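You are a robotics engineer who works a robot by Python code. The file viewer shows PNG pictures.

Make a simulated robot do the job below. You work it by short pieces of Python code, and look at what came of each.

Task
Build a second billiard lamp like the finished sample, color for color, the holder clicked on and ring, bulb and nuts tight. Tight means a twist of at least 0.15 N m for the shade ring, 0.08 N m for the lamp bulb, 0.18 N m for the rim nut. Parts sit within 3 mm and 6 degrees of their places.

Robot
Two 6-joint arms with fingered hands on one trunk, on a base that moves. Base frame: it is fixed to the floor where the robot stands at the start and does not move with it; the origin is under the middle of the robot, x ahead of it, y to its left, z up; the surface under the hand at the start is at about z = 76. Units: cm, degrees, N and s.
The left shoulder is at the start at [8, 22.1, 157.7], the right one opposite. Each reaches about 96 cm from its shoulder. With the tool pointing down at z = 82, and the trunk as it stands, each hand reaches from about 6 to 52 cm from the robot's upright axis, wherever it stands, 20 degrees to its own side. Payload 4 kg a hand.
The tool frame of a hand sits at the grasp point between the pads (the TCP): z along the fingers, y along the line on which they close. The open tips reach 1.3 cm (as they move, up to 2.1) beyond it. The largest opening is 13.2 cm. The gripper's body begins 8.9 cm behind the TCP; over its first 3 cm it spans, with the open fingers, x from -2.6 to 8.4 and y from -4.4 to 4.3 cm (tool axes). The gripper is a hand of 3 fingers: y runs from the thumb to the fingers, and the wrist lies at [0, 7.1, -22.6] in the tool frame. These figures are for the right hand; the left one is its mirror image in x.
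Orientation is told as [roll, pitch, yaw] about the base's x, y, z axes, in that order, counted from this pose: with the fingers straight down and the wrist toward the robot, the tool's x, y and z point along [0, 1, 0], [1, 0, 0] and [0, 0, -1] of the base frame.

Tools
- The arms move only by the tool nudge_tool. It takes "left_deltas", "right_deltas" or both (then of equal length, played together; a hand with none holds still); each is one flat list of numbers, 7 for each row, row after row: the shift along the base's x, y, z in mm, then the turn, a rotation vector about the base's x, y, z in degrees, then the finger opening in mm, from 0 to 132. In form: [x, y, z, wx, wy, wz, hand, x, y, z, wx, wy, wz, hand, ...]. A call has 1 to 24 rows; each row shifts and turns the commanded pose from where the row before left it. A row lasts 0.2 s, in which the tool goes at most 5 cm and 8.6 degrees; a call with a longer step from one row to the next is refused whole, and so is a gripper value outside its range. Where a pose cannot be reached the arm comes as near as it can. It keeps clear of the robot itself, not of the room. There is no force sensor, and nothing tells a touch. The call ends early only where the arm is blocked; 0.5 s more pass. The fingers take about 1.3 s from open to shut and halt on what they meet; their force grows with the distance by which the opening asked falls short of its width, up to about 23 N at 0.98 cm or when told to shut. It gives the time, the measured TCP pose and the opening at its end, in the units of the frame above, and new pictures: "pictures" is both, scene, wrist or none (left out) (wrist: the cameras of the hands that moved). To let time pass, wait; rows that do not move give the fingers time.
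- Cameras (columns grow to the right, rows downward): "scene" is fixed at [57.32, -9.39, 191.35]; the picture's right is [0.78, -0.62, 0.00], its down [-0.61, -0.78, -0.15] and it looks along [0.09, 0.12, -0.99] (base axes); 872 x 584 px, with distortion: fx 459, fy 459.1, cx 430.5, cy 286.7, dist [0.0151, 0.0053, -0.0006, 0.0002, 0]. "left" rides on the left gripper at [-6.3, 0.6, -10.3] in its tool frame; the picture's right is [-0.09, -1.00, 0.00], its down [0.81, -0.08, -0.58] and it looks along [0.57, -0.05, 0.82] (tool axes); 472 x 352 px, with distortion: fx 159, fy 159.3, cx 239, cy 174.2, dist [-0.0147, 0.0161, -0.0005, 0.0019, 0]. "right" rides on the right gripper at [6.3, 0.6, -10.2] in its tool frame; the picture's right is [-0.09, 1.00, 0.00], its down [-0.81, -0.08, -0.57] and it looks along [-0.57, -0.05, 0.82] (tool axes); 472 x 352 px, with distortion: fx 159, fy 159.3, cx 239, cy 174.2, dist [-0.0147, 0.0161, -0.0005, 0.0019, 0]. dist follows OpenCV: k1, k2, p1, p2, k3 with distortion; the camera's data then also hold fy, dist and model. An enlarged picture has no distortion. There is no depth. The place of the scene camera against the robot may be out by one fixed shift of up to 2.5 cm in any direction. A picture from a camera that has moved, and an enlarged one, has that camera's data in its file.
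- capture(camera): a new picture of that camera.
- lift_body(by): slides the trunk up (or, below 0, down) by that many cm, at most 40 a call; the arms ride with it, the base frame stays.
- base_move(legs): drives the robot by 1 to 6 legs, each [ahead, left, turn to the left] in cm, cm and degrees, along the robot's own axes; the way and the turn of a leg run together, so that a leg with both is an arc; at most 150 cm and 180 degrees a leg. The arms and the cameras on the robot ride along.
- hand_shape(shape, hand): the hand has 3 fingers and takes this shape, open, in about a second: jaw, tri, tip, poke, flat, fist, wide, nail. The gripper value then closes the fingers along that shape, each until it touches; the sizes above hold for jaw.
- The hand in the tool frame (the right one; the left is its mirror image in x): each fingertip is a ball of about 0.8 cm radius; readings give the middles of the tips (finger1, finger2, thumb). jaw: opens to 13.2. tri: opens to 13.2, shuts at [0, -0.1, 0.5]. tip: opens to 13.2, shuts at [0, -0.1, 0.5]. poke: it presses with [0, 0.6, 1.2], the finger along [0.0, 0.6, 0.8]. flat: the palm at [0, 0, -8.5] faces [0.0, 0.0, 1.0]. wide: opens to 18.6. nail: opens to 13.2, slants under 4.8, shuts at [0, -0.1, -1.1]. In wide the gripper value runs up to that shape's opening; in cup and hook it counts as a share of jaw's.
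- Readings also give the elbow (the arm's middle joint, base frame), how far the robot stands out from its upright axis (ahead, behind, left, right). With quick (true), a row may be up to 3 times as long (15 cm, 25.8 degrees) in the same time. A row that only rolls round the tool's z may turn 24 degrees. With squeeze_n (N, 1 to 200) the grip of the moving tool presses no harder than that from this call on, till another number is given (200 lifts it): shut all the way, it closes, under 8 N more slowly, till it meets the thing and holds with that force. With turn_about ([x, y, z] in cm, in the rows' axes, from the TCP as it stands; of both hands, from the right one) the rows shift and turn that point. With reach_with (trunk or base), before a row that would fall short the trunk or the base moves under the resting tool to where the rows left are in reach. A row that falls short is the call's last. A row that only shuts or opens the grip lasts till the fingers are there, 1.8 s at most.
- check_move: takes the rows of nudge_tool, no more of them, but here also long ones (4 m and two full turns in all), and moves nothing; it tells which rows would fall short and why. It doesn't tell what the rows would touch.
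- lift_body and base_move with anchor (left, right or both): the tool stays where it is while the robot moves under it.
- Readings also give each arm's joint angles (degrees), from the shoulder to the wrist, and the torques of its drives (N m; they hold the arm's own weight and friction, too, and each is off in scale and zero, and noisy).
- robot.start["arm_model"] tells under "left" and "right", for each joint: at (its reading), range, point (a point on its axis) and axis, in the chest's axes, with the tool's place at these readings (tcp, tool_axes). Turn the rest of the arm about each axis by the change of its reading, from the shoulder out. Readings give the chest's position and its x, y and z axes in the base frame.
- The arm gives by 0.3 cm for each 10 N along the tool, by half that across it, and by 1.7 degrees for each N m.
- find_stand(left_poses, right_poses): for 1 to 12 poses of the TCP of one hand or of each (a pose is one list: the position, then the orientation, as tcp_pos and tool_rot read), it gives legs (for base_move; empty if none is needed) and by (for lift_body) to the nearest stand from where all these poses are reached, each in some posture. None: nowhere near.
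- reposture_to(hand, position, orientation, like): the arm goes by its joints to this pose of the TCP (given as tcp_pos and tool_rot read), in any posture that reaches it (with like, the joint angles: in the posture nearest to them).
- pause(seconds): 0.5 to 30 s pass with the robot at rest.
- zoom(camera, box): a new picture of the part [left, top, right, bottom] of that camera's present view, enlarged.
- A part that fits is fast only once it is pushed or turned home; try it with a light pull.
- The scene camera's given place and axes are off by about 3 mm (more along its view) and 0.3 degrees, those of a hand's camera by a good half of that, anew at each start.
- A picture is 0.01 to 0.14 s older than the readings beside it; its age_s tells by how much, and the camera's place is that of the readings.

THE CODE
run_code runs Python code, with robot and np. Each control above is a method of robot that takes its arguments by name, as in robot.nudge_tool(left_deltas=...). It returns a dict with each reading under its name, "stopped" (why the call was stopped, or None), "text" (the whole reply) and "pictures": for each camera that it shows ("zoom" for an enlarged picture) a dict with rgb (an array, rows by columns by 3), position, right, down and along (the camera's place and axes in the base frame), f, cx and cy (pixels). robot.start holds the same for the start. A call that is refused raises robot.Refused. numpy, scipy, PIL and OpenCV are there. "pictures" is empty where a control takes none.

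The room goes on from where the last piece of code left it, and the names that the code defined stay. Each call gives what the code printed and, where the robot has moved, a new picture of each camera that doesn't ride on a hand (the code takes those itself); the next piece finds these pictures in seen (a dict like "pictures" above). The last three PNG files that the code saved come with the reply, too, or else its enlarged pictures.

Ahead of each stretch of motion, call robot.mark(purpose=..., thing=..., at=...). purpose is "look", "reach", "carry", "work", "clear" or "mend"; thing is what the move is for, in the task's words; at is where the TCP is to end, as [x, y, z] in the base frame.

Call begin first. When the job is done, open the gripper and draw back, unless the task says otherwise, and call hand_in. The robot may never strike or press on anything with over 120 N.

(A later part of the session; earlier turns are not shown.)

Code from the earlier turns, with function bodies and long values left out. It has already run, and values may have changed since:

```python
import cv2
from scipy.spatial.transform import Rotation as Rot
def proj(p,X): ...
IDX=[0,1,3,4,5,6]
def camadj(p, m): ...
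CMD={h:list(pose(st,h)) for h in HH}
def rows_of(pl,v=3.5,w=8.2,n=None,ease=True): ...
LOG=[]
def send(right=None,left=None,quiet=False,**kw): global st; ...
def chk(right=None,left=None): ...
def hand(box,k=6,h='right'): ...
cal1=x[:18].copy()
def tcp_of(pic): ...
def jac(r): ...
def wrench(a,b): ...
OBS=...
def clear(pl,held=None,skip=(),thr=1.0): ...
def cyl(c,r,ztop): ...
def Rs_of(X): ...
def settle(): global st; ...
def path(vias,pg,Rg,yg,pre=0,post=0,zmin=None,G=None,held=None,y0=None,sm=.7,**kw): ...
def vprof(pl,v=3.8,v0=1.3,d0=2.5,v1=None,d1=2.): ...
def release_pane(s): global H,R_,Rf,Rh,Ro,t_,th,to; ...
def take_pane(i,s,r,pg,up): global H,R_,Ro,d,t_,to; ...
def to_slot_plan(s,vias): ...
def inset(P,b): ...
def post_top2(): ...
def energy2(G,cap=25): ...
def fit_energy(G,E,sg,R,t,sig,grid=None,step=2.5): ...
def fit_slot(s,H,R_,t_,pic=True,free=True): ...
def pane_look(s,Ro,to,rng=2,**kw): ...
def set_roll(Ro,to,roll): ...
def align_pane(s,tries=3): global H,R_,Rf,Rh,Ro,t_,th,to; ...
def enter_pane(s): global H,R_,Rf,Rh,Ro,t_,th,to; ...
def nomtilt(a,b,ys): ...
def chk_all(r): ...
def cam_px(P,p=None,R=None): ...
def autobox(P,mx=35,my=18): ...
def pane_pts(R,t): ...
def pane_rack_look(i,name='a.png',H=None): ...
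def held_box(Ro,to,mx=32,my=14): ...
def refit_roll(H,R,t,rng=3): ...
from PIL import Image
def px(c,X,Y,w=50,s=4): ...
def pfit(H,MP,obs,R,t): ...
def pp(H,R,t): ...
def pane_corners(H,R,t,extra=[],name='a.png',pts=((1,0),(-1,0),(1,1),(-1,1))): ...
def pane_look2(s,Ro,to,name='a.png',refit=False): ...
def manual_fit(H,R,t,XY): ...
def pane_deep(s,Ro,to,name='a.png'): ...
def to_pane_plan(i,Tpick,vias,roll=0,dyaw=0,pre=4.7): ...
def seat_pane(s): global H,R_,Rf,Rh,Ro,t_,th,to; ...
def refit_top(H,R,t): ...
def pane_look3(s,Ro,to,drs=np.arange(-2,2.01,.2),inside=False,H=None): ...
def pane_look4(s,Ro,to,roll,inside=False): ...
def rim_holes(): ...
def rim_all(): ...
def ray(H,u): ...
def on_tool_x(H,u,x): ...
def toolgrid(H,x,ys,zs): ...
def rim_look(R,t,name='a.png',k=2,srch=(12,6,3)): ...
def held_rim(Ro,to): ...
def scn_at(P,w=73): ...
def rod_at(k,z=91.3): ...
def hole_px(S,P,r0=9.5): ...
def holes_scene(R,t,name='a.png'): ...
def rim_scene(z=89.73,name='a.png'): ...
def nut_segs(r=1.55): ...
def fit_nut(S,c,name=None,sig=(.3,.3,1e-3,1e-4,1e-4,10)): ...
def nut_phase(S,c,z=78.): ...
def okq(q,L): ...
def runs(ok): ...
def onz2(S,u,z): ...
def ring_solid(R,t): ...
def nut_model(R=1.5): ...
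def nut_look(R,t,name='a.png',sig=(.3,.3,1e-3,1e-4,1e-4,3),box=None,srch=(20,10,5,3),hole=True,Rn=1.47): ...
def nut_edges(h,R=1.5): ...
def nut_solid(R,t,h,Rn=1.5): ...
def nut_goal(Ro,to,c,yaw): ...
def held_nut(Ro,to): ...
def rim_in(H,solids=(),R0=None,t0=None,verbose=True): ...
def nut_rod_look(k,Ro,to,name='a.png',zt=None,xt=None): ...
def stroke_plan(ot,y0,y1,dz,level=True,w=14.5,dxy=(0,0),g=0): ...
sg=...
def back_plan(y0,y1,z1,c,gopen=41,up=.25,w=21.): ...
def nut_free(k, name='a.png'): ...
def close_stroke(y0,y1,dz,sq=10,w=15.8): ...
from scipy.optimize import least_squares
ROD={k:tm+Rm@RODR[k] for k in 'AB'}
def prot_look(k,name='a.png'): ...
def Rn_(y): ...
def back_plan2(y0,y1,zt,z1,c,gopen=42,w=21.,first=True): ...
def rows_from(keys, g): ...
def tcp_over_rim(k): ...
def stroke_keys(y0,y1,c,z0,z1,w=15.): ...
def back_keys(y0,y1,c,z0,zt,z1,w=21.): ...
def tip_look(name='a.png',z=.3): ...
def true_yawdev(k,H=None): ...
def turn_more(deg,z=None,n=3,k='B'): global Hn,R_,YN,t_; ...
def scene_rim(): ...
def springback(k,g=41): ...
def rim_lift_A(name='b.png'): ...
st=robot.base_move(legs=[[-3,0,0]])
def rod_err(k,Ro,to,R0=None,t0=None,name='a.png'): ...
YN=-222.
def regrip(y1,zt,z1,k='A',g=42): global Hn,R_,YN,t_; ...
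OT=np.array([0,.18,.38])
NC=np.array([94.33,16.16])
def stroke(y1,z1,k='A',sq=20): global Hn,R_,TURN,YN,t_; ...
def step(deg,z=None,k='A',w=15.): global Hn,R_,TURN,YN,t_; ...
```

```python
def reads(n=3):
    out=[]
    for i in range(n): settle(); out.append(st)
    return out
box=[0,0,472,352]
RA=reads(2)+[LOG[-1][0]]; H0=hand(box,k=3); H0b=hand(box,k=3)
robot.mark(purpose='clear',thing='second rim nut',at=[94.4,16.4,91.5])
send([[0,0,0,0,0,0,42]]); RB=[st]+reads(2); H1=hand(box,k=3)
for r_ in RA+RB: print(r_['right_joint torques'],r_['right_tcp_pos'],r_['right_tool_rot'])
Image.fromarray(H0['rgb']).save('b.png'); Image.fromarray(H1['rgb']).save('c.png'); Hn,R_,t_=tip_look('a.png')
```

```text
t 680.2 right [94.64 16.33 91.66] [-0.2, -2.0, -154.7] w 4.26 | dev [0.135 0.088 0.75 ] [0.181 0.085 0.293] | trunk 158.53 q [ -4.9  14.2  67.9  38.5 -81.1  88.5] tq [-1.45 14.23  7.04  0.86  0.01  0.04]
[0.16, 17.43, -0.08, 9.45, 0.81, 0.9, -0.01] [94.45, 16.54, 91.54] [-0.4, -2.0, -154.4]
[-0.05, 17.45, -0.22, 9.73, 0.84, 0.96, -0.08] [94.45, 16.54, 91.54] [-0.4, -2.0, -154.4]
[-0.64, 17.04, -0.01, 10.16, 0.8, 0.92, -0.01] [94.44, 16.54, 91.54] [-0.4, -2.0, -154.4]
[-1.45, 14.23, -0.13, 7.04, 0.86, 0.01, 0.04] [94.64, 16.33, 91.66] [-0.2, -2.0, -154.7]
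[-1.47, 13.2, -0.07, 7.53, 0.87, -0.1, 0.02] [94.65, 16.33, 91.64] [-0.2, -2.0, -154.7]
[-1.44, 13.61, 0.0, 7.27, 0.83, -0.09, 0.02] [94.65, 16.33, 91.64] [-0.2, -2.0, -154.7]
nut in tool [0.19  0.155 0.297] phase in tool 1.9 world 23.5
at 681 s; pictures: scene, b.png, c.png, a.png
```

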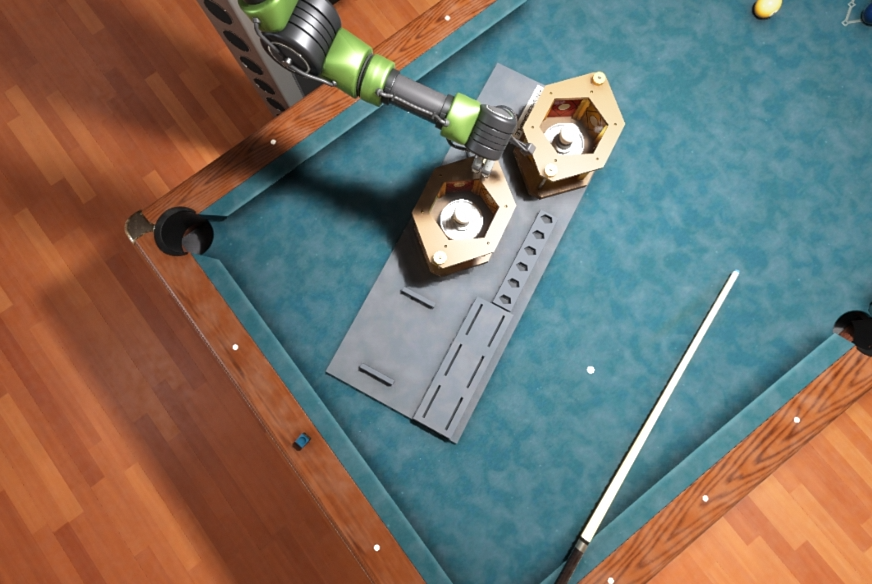

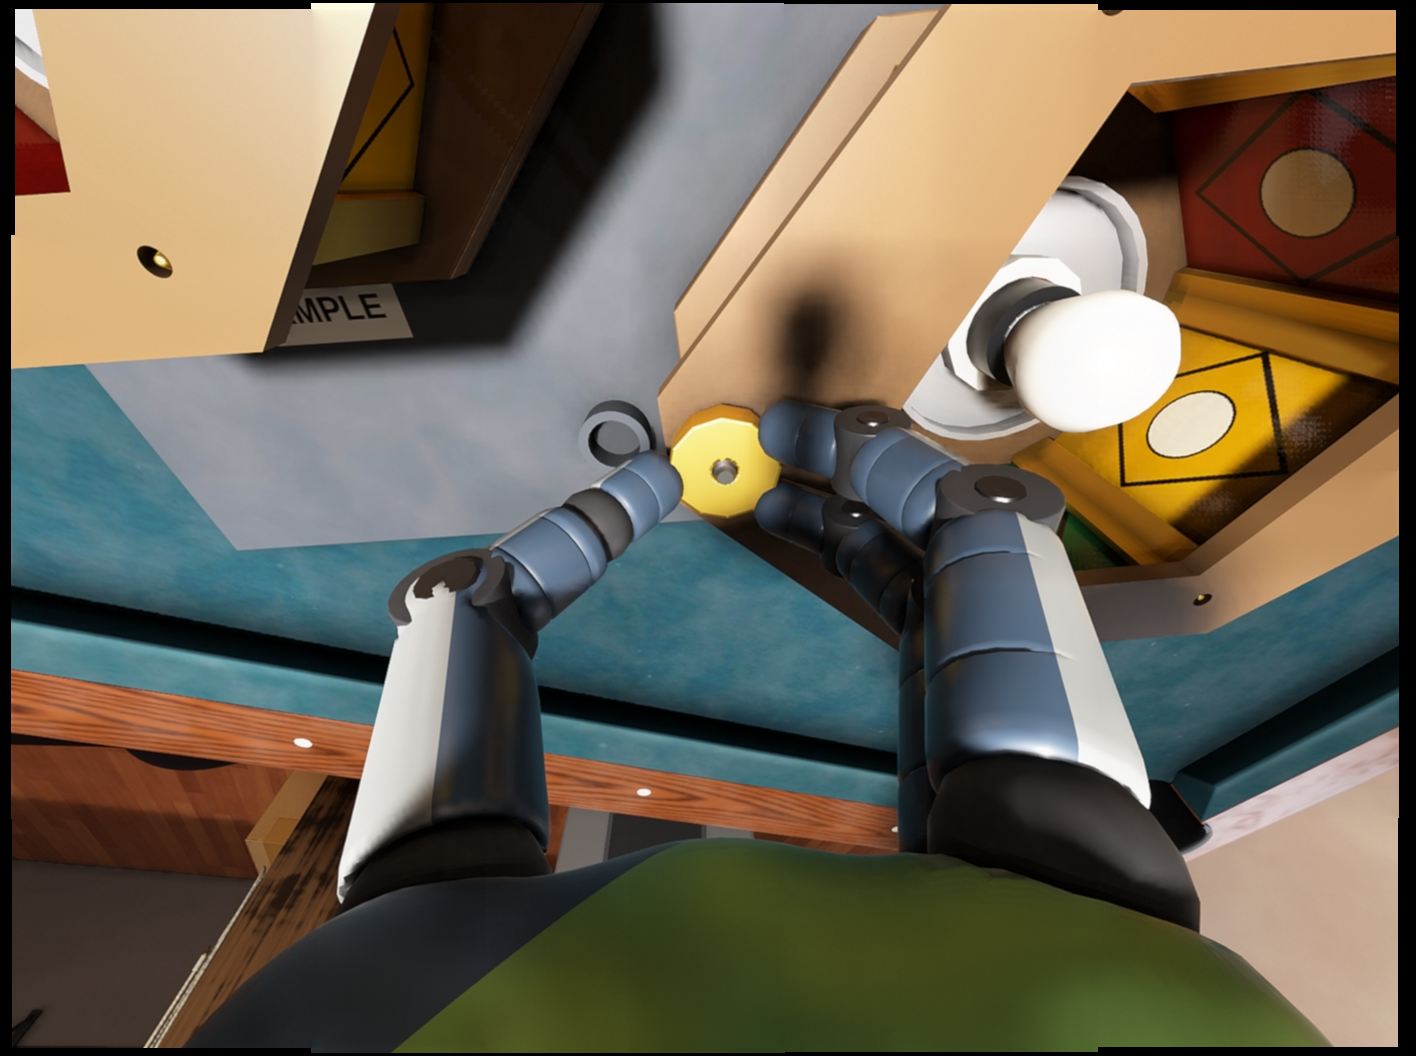

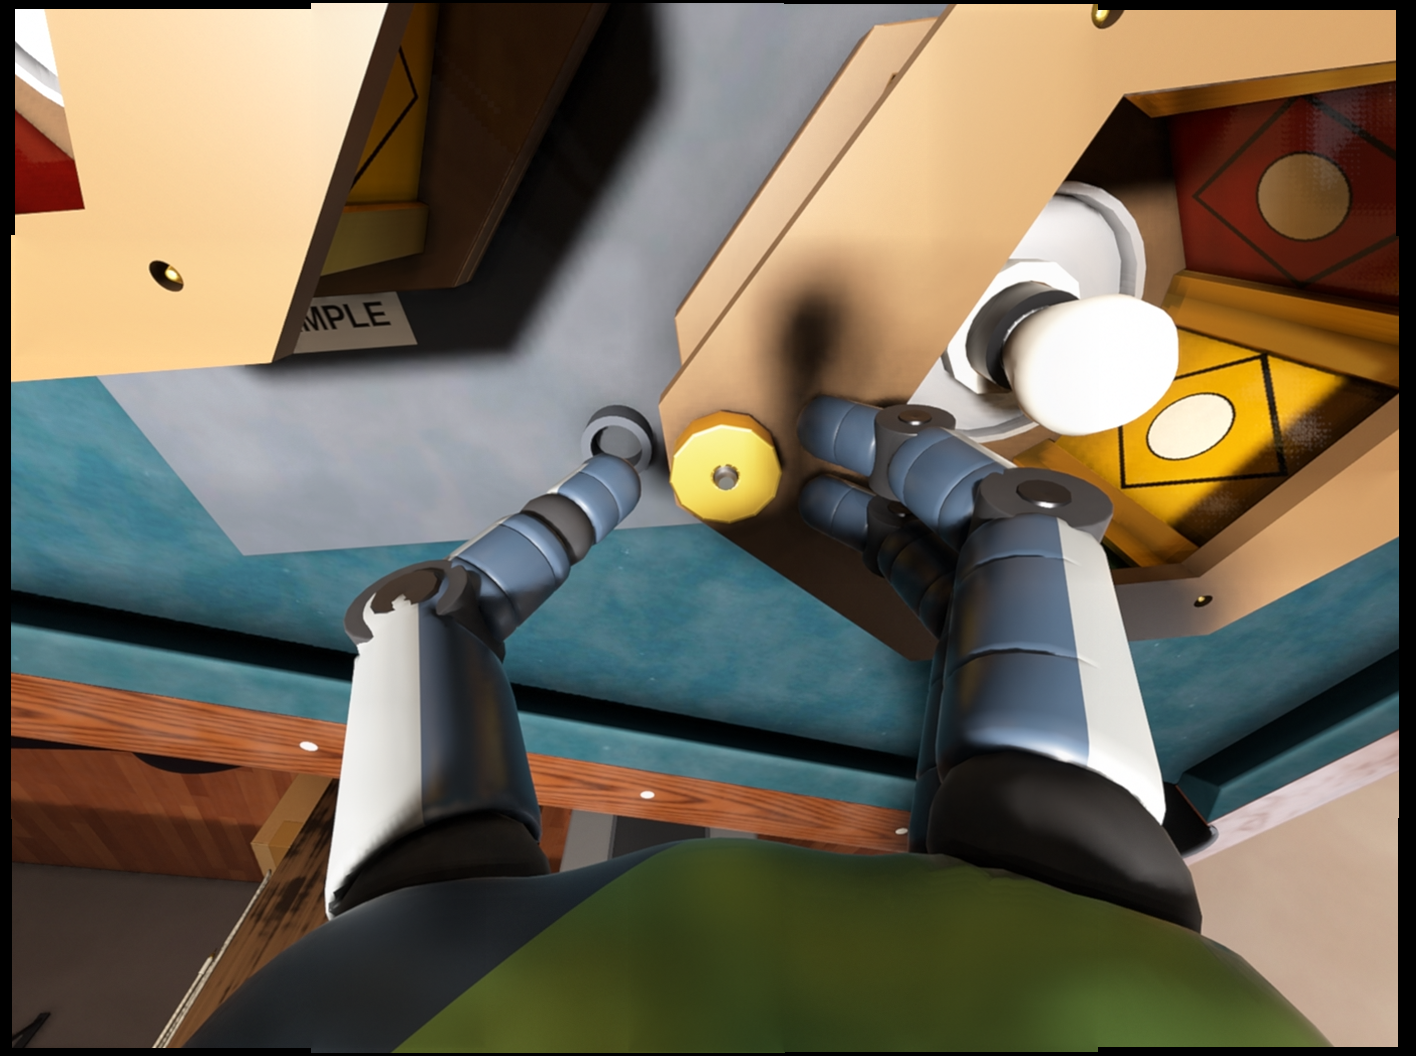

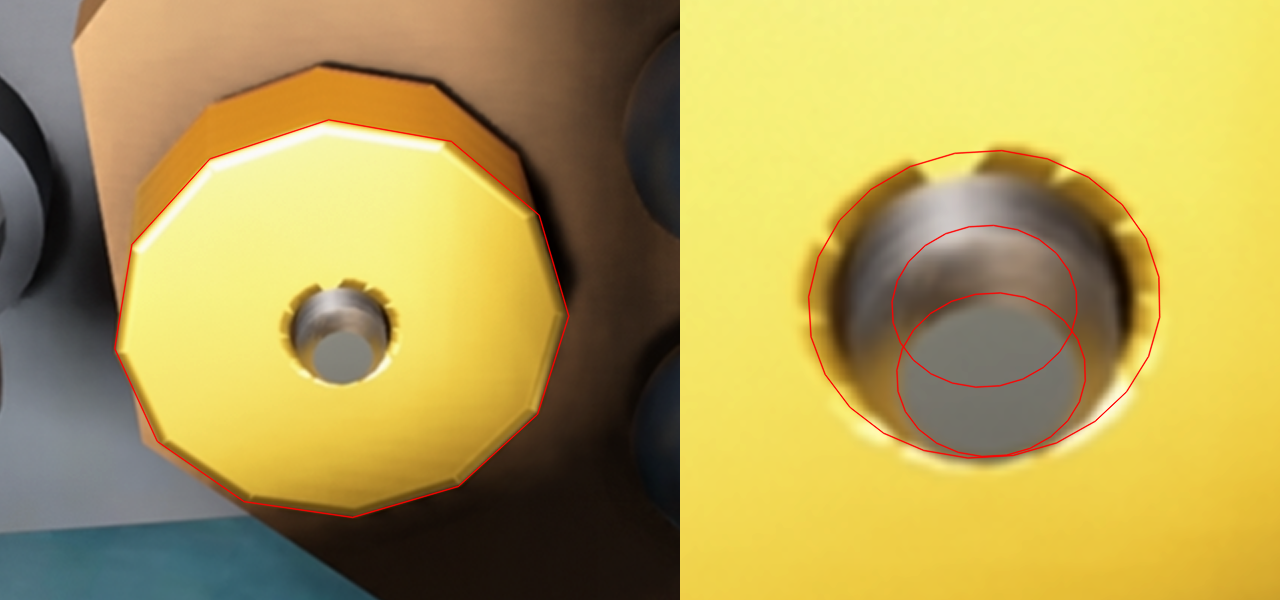

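```python
def spring_bg(H0,H1,regions,name='a.png'):
    g0=cv2.cvtColor(H0['rgb'],cv2.COLOR_RGB2GRAY); g1=cv2.cvtColor(H1['rgb'],cv2.COLOR_RGB2GRAY)
    P=[];U1=[];vis=H0['rgb'].copy(); W=[]
    for poly,z in regions:
        m=np.zeros(g0.shape,np.uint8); cv2.fillPoly(m,[np.array(poly,np.int32)],255)
        p=cv2.goodFeaturesToTrack(cv2.GaussianBlur(g0,(0,0),1.5),40,.03,12,mask=m,blockSize=9)
        if p is None: continue
        q,s,e=cv2.calcOpticalFlowPyrLK(g0,g1,p,None,winSize=(25,25),maxLevel=3); b,s2,_=cv2.calcOpticalFlowPyrLK(g1,g0,q,None,winSize=(25,25),maxLevel=3)
        ok=(s[:,0]==1)&(np.linalg.norm(b-p,axis=2)[:,0]<.4)
        for a,c in zip(p[ok,0],q[ok,0]): P.append(onz2(H0,a,z)); U1.append(c)
    P=np.array(P);U1=np.array(U1); p_,_=tcp_of(camadj(H0,-cal1[12:18]))
    def res(x):
        D=Rot.from_rotvec(x[3:],degrees=True).as_matrix(); return (proj(H0,p_+(P-p_-x[:3])@D)-U1).ravel()
    s=least_squares(res,np.zeros(6),loss='cauchy',f_scale=.4); r=np.linalg.norm(s.fun.reshape(-1,2),axis=1)
    sd=np.sqrt(np.diag(np.linalg.inv(s.jac.T@s.jac)))*.4
    for u,e in zip(proj(H0,P),r): cv2.circle(vis,tuple(int(v) for v in u),4,(0,255,0) if e<.8 else (255,0,0),1)
    Image.fromarray(vis).save(name); print('n',len(P),'inl %.2f'%(r<.8).mean(),'shift',s.x[:3],'turn',s.x[3:],'sd',sd,'=> twist %.2f'%(-s.x[5]/1.7)); return s.x
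reg=[([(310,290),(395,285),(420,345),(300,350)],76.7),([(30,400),(100,400),(230,570),(400,560),(370,640),(30,575)],76.),([(215,525),(260,525),(260,560),(215,560)],76.7),
([(570,590),(720,560),(870,670),(870,720),(570,675)],76.),([(30,680),(340,735),(335,765),(30,715)],80.),([(570,775),(880,815),(880,835),(570,800)],80.),
([(130,235),(185,235),(185,290),(130,290)],89.75),([(50,170),(90,170),(90,210),(50,210)],89.75),([(250,335),(280,335),(280,365),(250,365)],89.75),([(575,395),(640,395),(640,440),(575,440)],77.7),([(1160,660),(1380,560),(1380,620),(1170,740)],76.)]
x=spring_bg(H0,H1,reg)
mean=lambda L:{'right_joint torques':np.mean([r_['right_joint torques'] for r_ in L],0),'right_joint angles':L[0]['right_joint angles']}
print('wrench Fx,Fy,Fz,Mz',wrench(mean(RB),mean(RA)),sg if np.ndim(sg)==1 else type(sg))
```

```text
n 48 inl 0.71 shift [ 0.118 -0.18   0.023] turn [-0.172 -0.099 -0.323] sd [0.011 0.006 0.012 0.023 0.02  0.018] => twist 0.19
Traceback (most recent call last):
  File "code346", line 24, in <module>
    print('wrench Fx,Fy,Fz,Mz',wrench(mean(RB),mean(RA)),sg if np.ndim(sg)==1 else type(sg))
                               ~~~~~~^^^^^^^^^^^^^^^^^^^
  File "code75", line 4, in wrench
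    return np.linalg.lstsq(J_/sg[:,None],d/sg,rcond=None)[0]
                              ~~^^^^^^^^
TypeError: list indices must be integers or slices, not tuple
at 681 s; pictures: a.png
```

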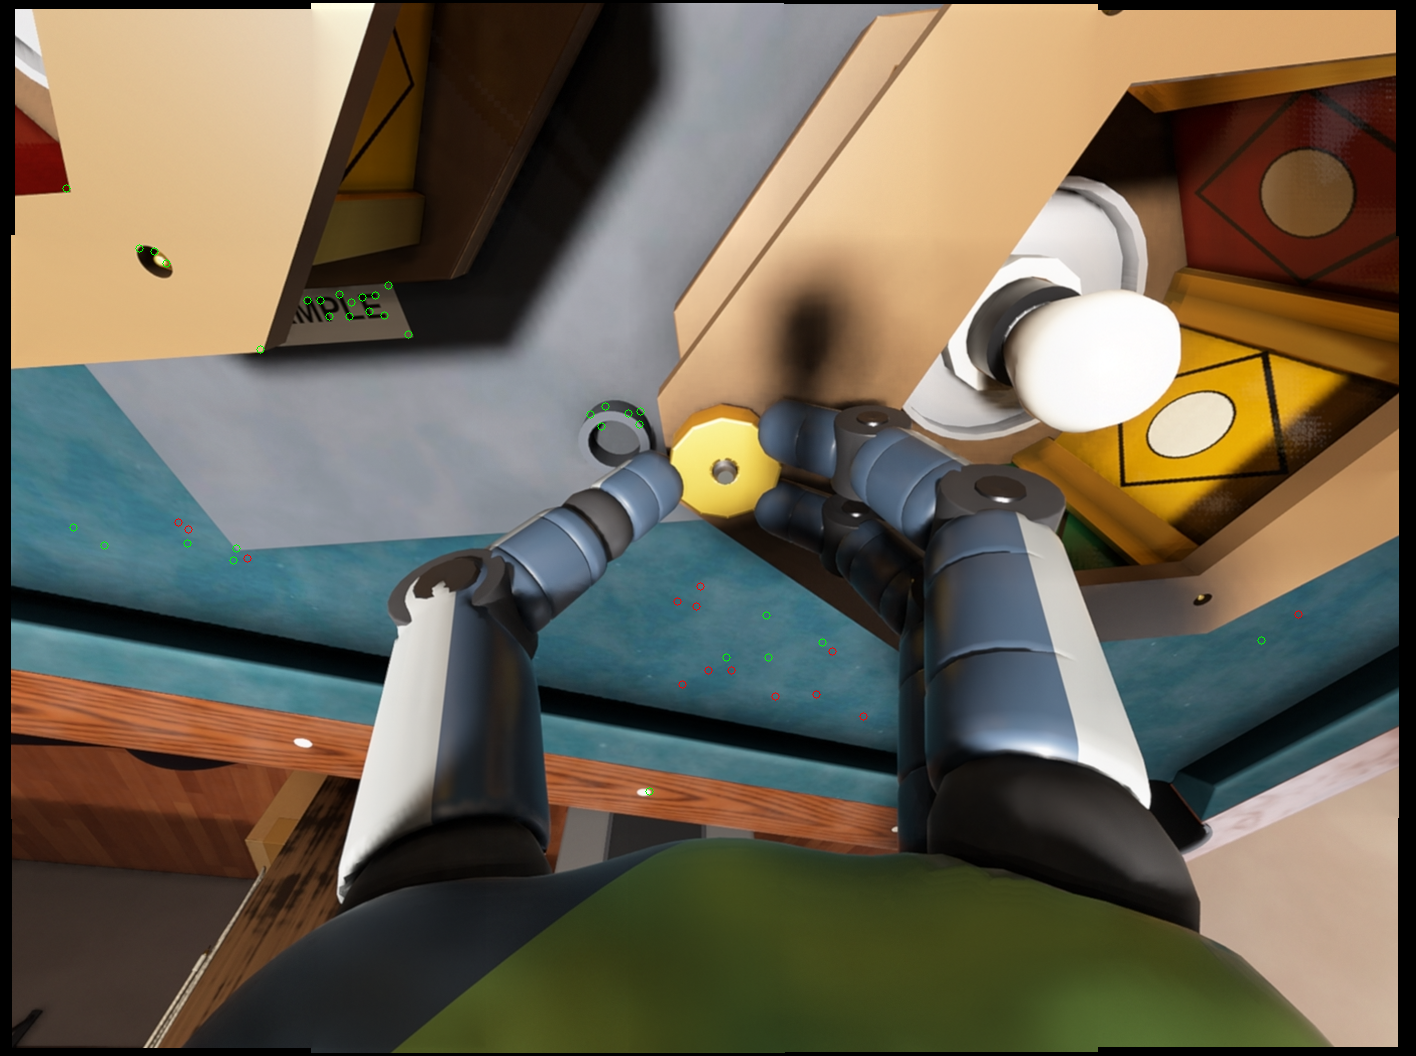

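```python
SGT=np.array([.25,.35,.3,.06,.06,.04])
def wrench2(a,b,cols=[0,1,2,5]):
    d=(np.array(b['right_joint torques'])-a['right_joint torques'])[IDX]; J_=jac(b)[:,cols]; A=J_/SGT[:,None]
    x=np.linalg.lstsq(A,d/SGT,rcond=None)[0]; print('d',d,'res',d-J_@x,'sd',np.sqrt(np.diag(np.linalg.inv(A.T@A)))); return x
print(wrench2(mean(RB),mean(RA))); print(wrench2(mean(RB),mean(RA),[0,1,2,3,4,5]))
print(np.round(jac(RA[0]),3))
print(np.array(RA[0]['right_joint angles'])-RB[-1]['right_joint angles'])
```

```text
d [ 1.277  3.627  2.5   -0.037  0.987 -0.06 ] res [ 0.039 -0.28   0.261  0.005  0.006 -0.004] sd [0.302 0.21  0.63  0.044]
[ 0.418 -3.731  3.44  -0.336]
d [ 1.277  3.627  2.5   -0.037  0.987 -0.06 ] res [ 0. -0. -0.  0. -0. -0.] sd [0.963 1.5   1.271 0.375 0.181 0.116]
[-0.633 -2.039  4.704 -0.424 -0.177 -0.461]
[[-0.373 -0.283  0.     0.001 -0.003 -1.   ]
 [ 0.328 -0.58   0.467 -0.871 -0.492  0.001]
 [ 0.154 -0.272  0.337 -0.871 -0.492  0.001]
 [ 0.2    0.103  0.062  0.487 -0.863 -0.137]
 [ 0.088 -0.2   -0.002 -0.725 -0.311 -0.615]
 [-0.039  0.082  0.     0.554  0.267 -0.788]]
[-0.1 -0.1  0.   0.  -0.1 -0.4 -0.2]
at 681 s; pictures: none, as the robot has not moved
```

```python
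true_yawdev('A'); print(CMD['right'][0],NC,YN)
Ro_=np.eye(3); Rr,tr,rod,e,R_,t_=rod_err('A',np.diag([1.,-1,-1]),np.array([0,.17,.55]))
p_,Rt=tcp_of(camadj(hand([185,120,300,215],k=2),-cal1[12:18])); print('rod axis in tool',Rt.T@(rod-[0,0,.33]-p_))
```

```text
true dev [0.007 0.327 0.741] [0.318 0.014 0.674] TCP above rim 1.90 rod in tool [0.069 0.175 0.406]
[94.505 16.242 90.91 ] [94.33 16.16] -155.0
 fit [0.001 0.004 0.007 0.025 0.169 0.017] sd [0.007 0.007 0.012 0.141 0.098 0.082] n 105 med 0.08 inl 0.97
rim [83.11  10.795 89.848] [-0.051  0.163 -0.348] | nut foot - rod tip [-0.077  0.051 -1.541] top-rod [-0.032  0.063 -0.241] top above rim 1.36 TCP above rim 1.90
rod axis in tool [0.071 0.165 0.638]
at 681 s; pictures: a.png
```

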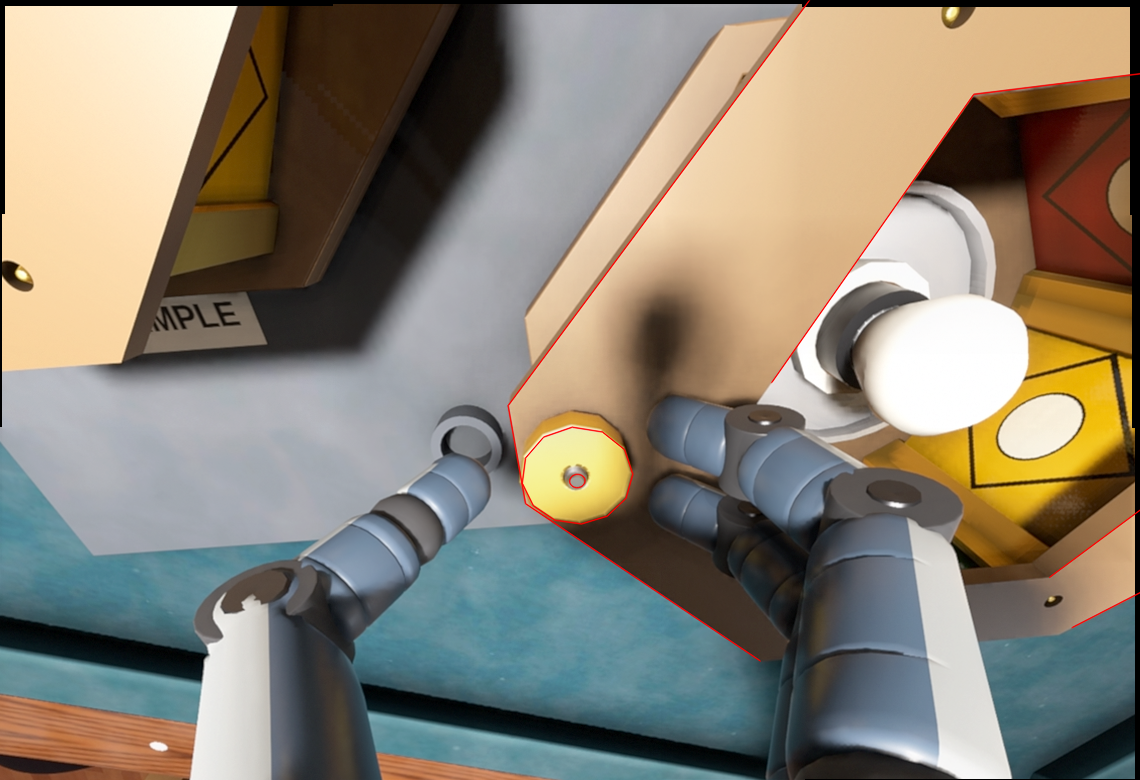

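```python
robot.mark(purpose='work',thing='second rim nut',at=[94.5,16.4,91.4])
NC=NC+(Rn_(-155)@[.05,0,0])[:2]
r=rows_from([(-147.5,*NC,90.78),(-140,*NC,90.62)],42); send(r,quiet=True); YN=-140.
RB=[st]+reads(1); true_yawdev('A'); Hn,R_,t_=tip_look('b.png'); Hfree=hand(box,k=3)
send([[0,0,0,0,0,0,0]],squeeze_n=200); true_yawdev('A'); Hn,R_,t_=tip_look('a.png'); print(wrench2(mean(RB),st),st['right_fingertips'])
```

```text
q6 min -87.3 L 65.7 q7 75 88
every row is in reach
true dev [-0.     0.259  0.735] [0.13  0.233 0.62 ] TCP above rim 1.60 rod in tool [-0.027  0.128  0.405]
nut in tool [-0.029  0.081  0.296] phase in tool 16.5 world 23.8
t 684.2 right [94.57 16.41 91.22] [-0.3, -2.2, -139.6] w 1.73 | dev [0.071 0.171 0.6  ] [0.1   0.346 0.389] | trunk 158.56 q [ -5.1  17.4  62.8  37.2 -88.7  75.8] tq [-0.94 15.83  7.64  0.47  0.23  0.01]
true dev [0.018 0.336 0.681] [0.148 0.247 0.677] TCP above rim 1.55 rod in tool [0.019 0.193 0.407]
nut in tool [-0.008  0.126  0.297] phase in tool 17.9 world 22.5
d [ 0.695  1.165  0.735 -0.34   0.445 -0.07 ] res [-0.202 -0.033  0.148 -0.022  0.005  0.007] sd [0.275 0.216 0.599 0.045]
[-0.499 -2.268  0.095 -0.065] [[1.27, 1.3, 0.5], [-1.25, 1.34, 0.44], [-0.02, -1.55, 0.22]]
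at 684 s; pictures: scene, b.png, a.png
```

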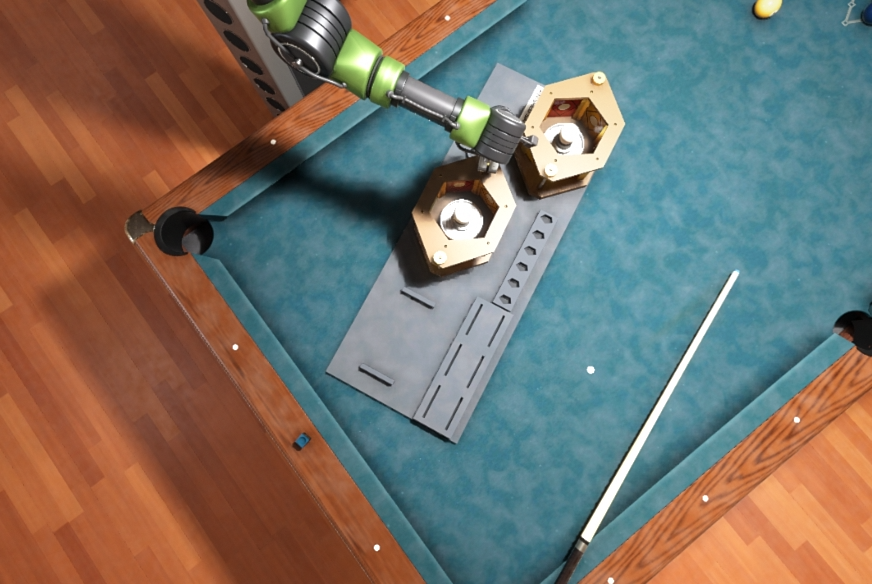

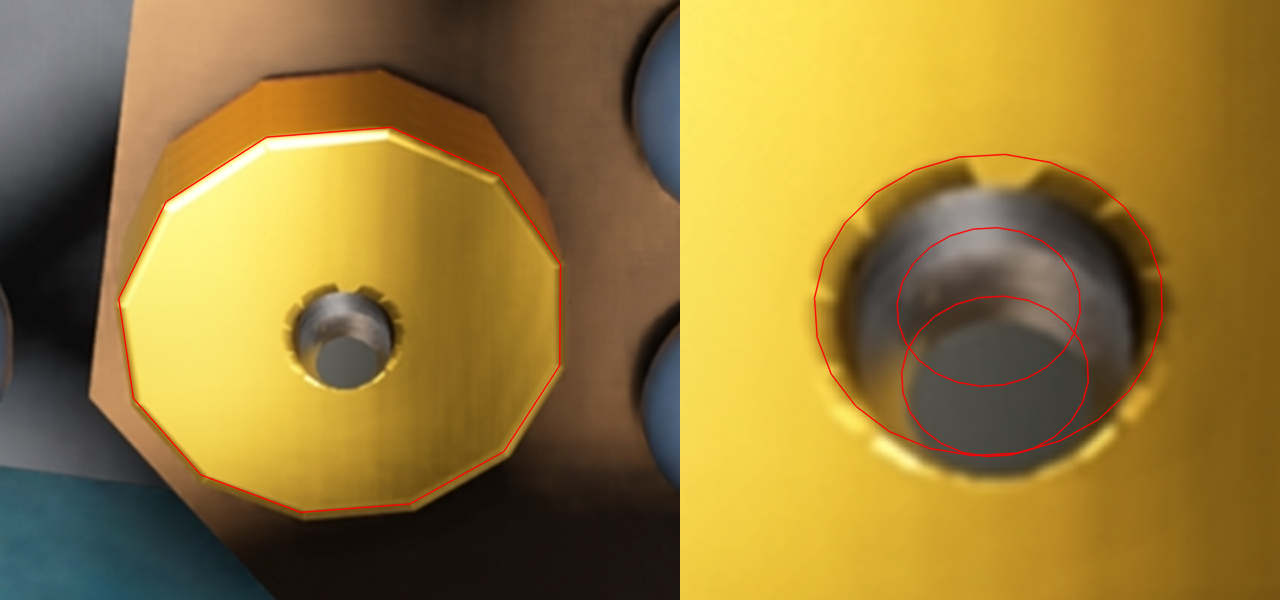

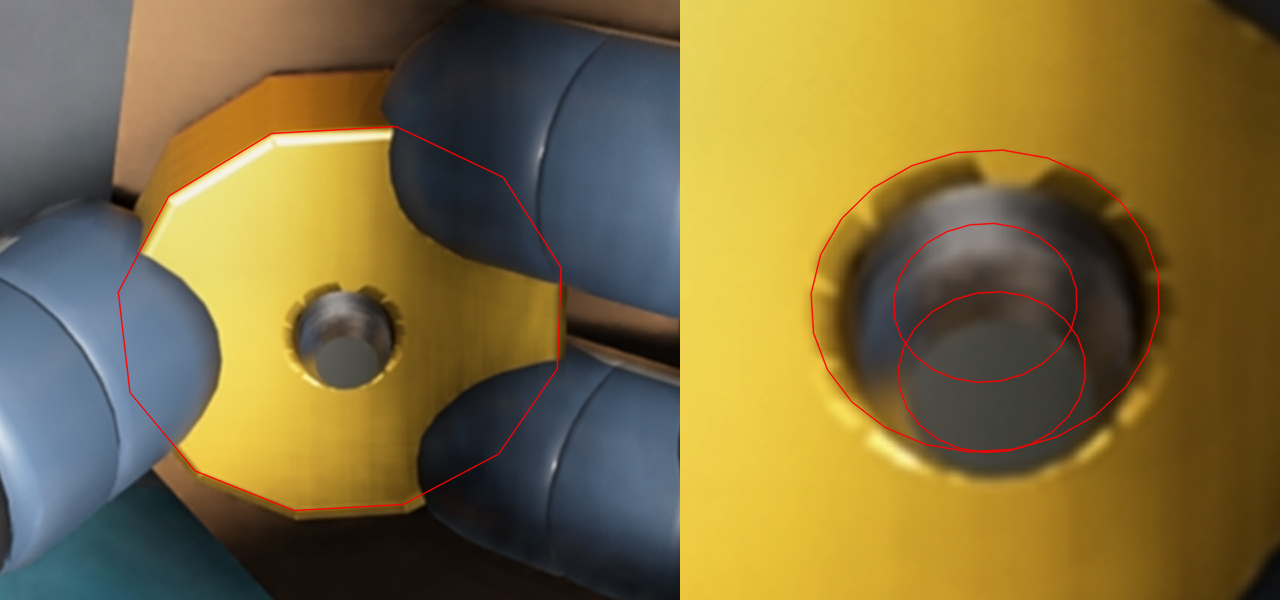

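```python
def snugstep(deg,k='A'):
    global YN,Hn,R_,t_,RA
    z=CMD['right'][0][2]; r=rows_from([(YN-deg*.55,*NC,z),(YN-deg,*NC,z)],0); send(r); YN-=deg
    RA=[st]+reads(1); print('wrench',wrench2(mean(RB),mean(RA))); true_yawdev(k); Hn,R_,t_=tip_look('a.png'); print(st['right_fingertips'])
snugstep(7); S=scene_rim()
```

```text
q6 min -87.2 L 65.8 q7 75 81
every row is in reach
t 685.1 right [94.6  16.38 91.22] [0.0, -2.2, -146.4] w 1.65 | dev [0.087 0.16  0.6  ] [-0.11   0.167  0.6  ] | trunk 158.42 q [ -5.   16.   64.8  37.9 -85.1  81.2] tq [ 0.75 14.43  7.79  0.5   0.16  0.35]
d [ 2.175 -0.295  0.81  -0.405  0.315  0.265] res [ 0.591 -0.781  0.498  0.069  0.004 -0.026] sd [0.288 0.213 0.615 0.044]
wrench [-2.145 -1.43   0.765 -0.371]
true dev [0.037 0.319 0.706] [-0.03   0.096  0.99 ] TCP above rim 1.58 rod in tool [-0.006  0.196  0.408]
nut in tool [-0.025  0.134  0.297] phase in tool 11.2 world 22.4
[[1.28, 1.22, 0.4], [-1.25, 1.34, 0.44], [-0.02, -1.55, 0.22]]
scene rim [-0.023 -0.073  0.   ] -0.34678165625720825
at 686 s; pictures: scene, a.png
```

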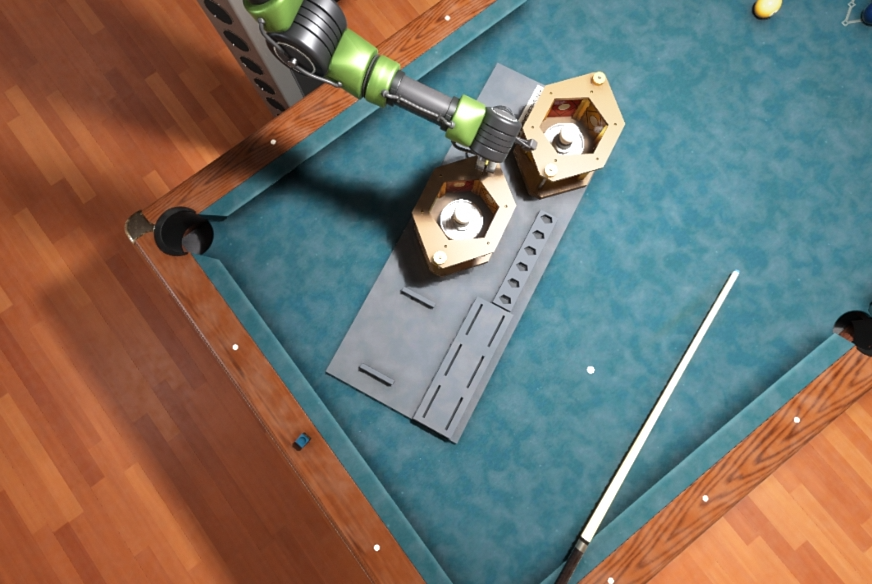

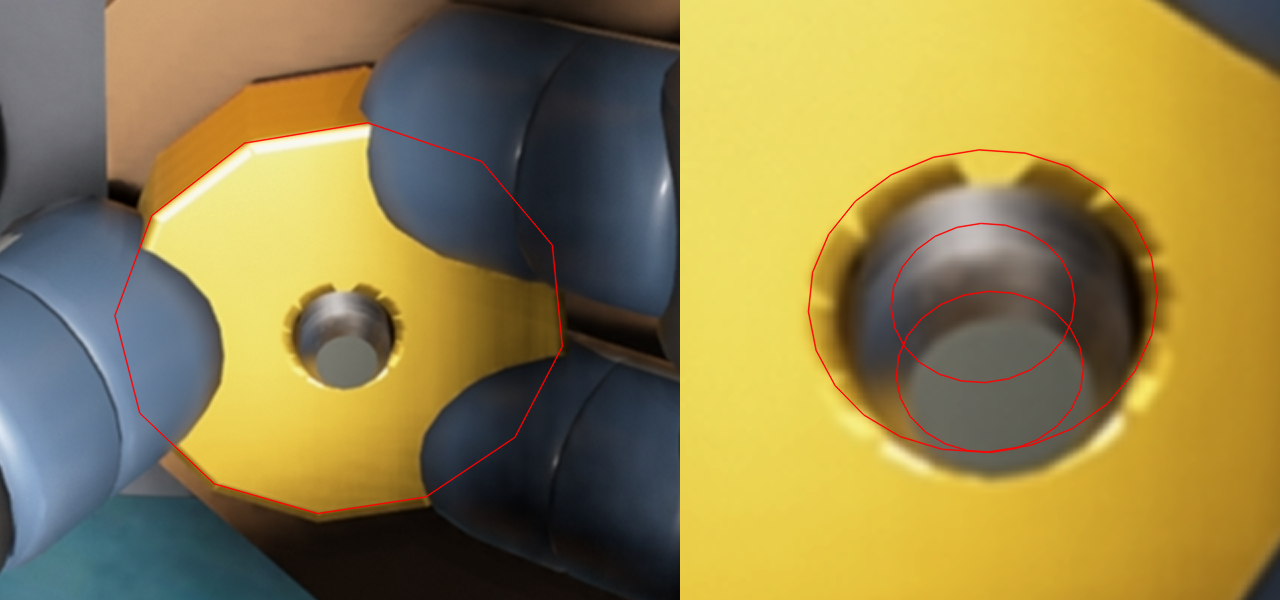

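```python
snugstep(7); S=scene_rim()
```

```text
q6 min -83.8 L 65.1 q7 81 87
every row is in reach
t 686.4 right [94.62 16.29 91.26] [-0.3, -2.2, -153.2] w 1.66 | dev [0.095 0.091 0.64 ] [0.18  0.312 0.789] | trunk 158.43 q [ -5.1  14.9  66.4  38.2 -81.4  86.9] tq [-1.15 13.11  7.5   0.82  0.14  0.4 ]
d [ 0.565 -1.49   0.635  0.035  0.22   0.34 ] res [ 0.154 -1.004  0.94   0.021  0.02  -0.014] sd [0.3   0.211 0.629 0.044]
wrench [-0.149  0.217 -0.658 -0.417]
true dev [0.091 0.279 0.716] [0.146 0.259 1.293] TCP above rim 1.59 rod in tool [-0.064  0.225  0.41 ]
nut in tool [-0.077  0.174  0.299] phase in tool 7.4 world 19.6
[[1.11, 1.08, 0.35], [-1.16, 1.38, 0.43], [-0.02, -1.55, 0.22]]
scene rim [-0.024 -0.073  0.   ] -0.36455426334562135
at 687 s; pictures: scene, a.png
```

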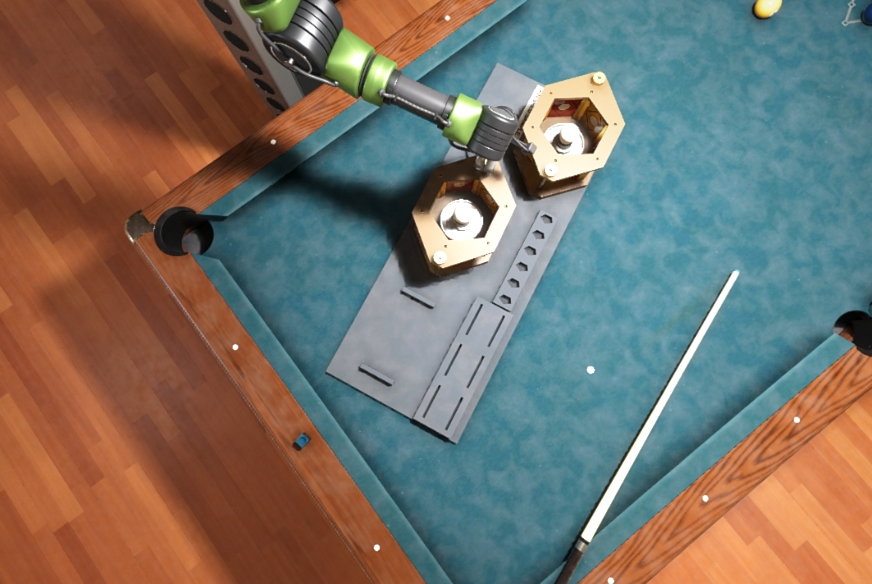

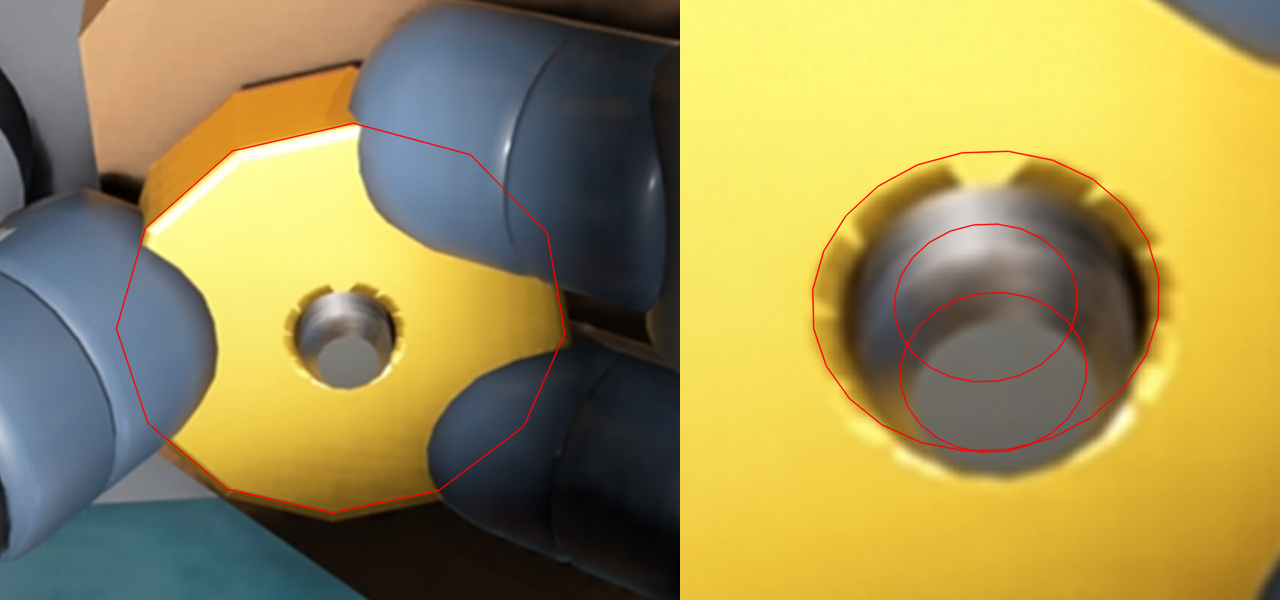

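```python
H0=hand(box,k=3); robot.mark(purpose='clear',thing='second rim nut',at=[94.5,16.4,94.5])
send([[0,0,0,0,0,0,44]]); H1=hand(box,k=3); x=spring_bg(H0,H1,reg,name='b.png'); Hn,R_,t_=tip_look('a.png'); true_yawdev('A')
OBS['nut2']=cyl(ROD['A'],1.5,91.05)
DEV=np.array([.05,.3,.7]); Rg=Rn_(-20.); pg=np.r_[ROD['B'][:2]-(Rg@OT)[:2],89.75+3.3]-DEV
pl=path([[83,10.9,95.2,-87]],pg,Rg,-20.,pre=3.,post=1.,y0=-154.); r=rows_of(pl,v=vprof(pl,v1=1.5),w=8.4); print(np.round(r,1)); chk(r)
pl2=dict(pl); pl2['P']=pl['P']+DEV; clear(pl2)
```

```text
t 688.3 right [94.61 16.32 91.25] [-0.2, -2.2, -153.7] w 4.45 | dev [0.085 0.121 0.63 ] [0.091 0.268 0.293] | trunk 158.43 q [ -5.1  14.7  66.6  38.3 -81.1  87.4] tq [-1.55 13.65  7.78  0.78 -0.11  0.13]
n 83 inl 0.81 shift [-0.012  0.026 -0.006] turn [ 0.04  -0.039 -0.591] sd [0.009 0.005 0.01  0.018 0.015 0.012] => twist 0.35
nut in tool [ 0.096  0.206 -0.011] phase in tool 7.6 world 18.8
true dev [0.076 0.316 0.716] [0.159 0.236 0.715] TCP above rim 1.59 rod in tool [-0.023  0.23   0.409]
right out of reach 0 tilt 0 qmin [  -5.   14.   43.  -32. -113.  -58.] qmax [ 12.  32.  72.  38. -84.  90.] jump 0.7
clear {'rodA': (1.3, 0.12, 38), 'rim': (1.27, 0.69, 38), 'nut1': (1.3, 0.93, 38), 'nut2': (1.3, 0.05, 38)}
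right out of reach 0 tilt 0 qmin [  -5.   14.   43.  -32. -113.  -57.] qmax [ 12.  32.  72.  39. -80.  89.] jump 0.6
clear {'rodA': (1.28, 0.16, 38), 'post0': (0.38, 0.0, 12), 'pane_5': (1.25, 0.0, 12), 'pane_0': (1.28, 0.0, 12), 'rim': (-0.67, 0.0, 12), 'nut1': (1.13, 0.99, 26), 'nut2': (0.76, 0.0, 26)}
[[ -0.   -0.    6.9   0.   -0.    0.   44. ]
 [ -0.1  -0.1  14.    0.   -0.    0.1  44. ]
 [-10.   -4.2  12.7   0.1  -0.1   6.2  44. ]
 [-13.1  -6.2   3.4   0.1  -0.2   8.2  44. ]
 [-13.3  -7.9  -0.5  -0.   -0.    8.2  44. ]
 [-13.3  -8.9  -2.6  -0.1   0.    8.2  44. ]
 [-13.3  -9.3  -3.1  -0.1   0.    8.2  44. ]
 [-13.2  -9.5  -3.1  -0.    0.    8.2  44. ]
 [-13.2  -9.6  -3.   -0.    0.    8.2  44. ]
 [-13.3  -9.5  -2.7  -0.    0.    8.2  44. ]
 [-13.6  -8.8  -1.9  -0.    0.    8.2  44. ]
 [-14.2  -7.2  -0.4   0.    0.    8.2  44. ]
 [-14.9  -5.3   0.8   0.1   0.    8.2  44. ]
 [-15.4  -3.8   2.1   0.    0.    8.2  44. ]
 [-15.7  -2.9   2.7   0.    0.    8.2  44. ]
 [-15.7  -2.8   2.7   0.    0.    8.2  44. ]
 [-15.3  -3.5   1.9   0.   -0.    8.2  44. ]
 [-13.9  -5.9  -0.9  -0.1  -0.1   8.2  44. ]
 [ -7.8  -4.5  -6.1  -0.1  -0.1   4.9  44. ]
 [ -0.6  -0.4  -5.8  -0.   -0.    0.4  44. ]]
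every row is in reach
clear {'rodA': (1.95, 0.01, 13), 'rodB': (2.39, 0.99, 26), 'post0': (0.92, 0.0, 12), 'pane_5': (1.83, 0.0, 12), 'pane_0': (1.7, 0.0, 12), 'rim': (0.03, 0.0, 12), 'nut1': (1.6, 0.99, 26), 'nut2': (0.76, 0.0, 13)}
at 688 s; pictures: scene, b.png, a.png
```

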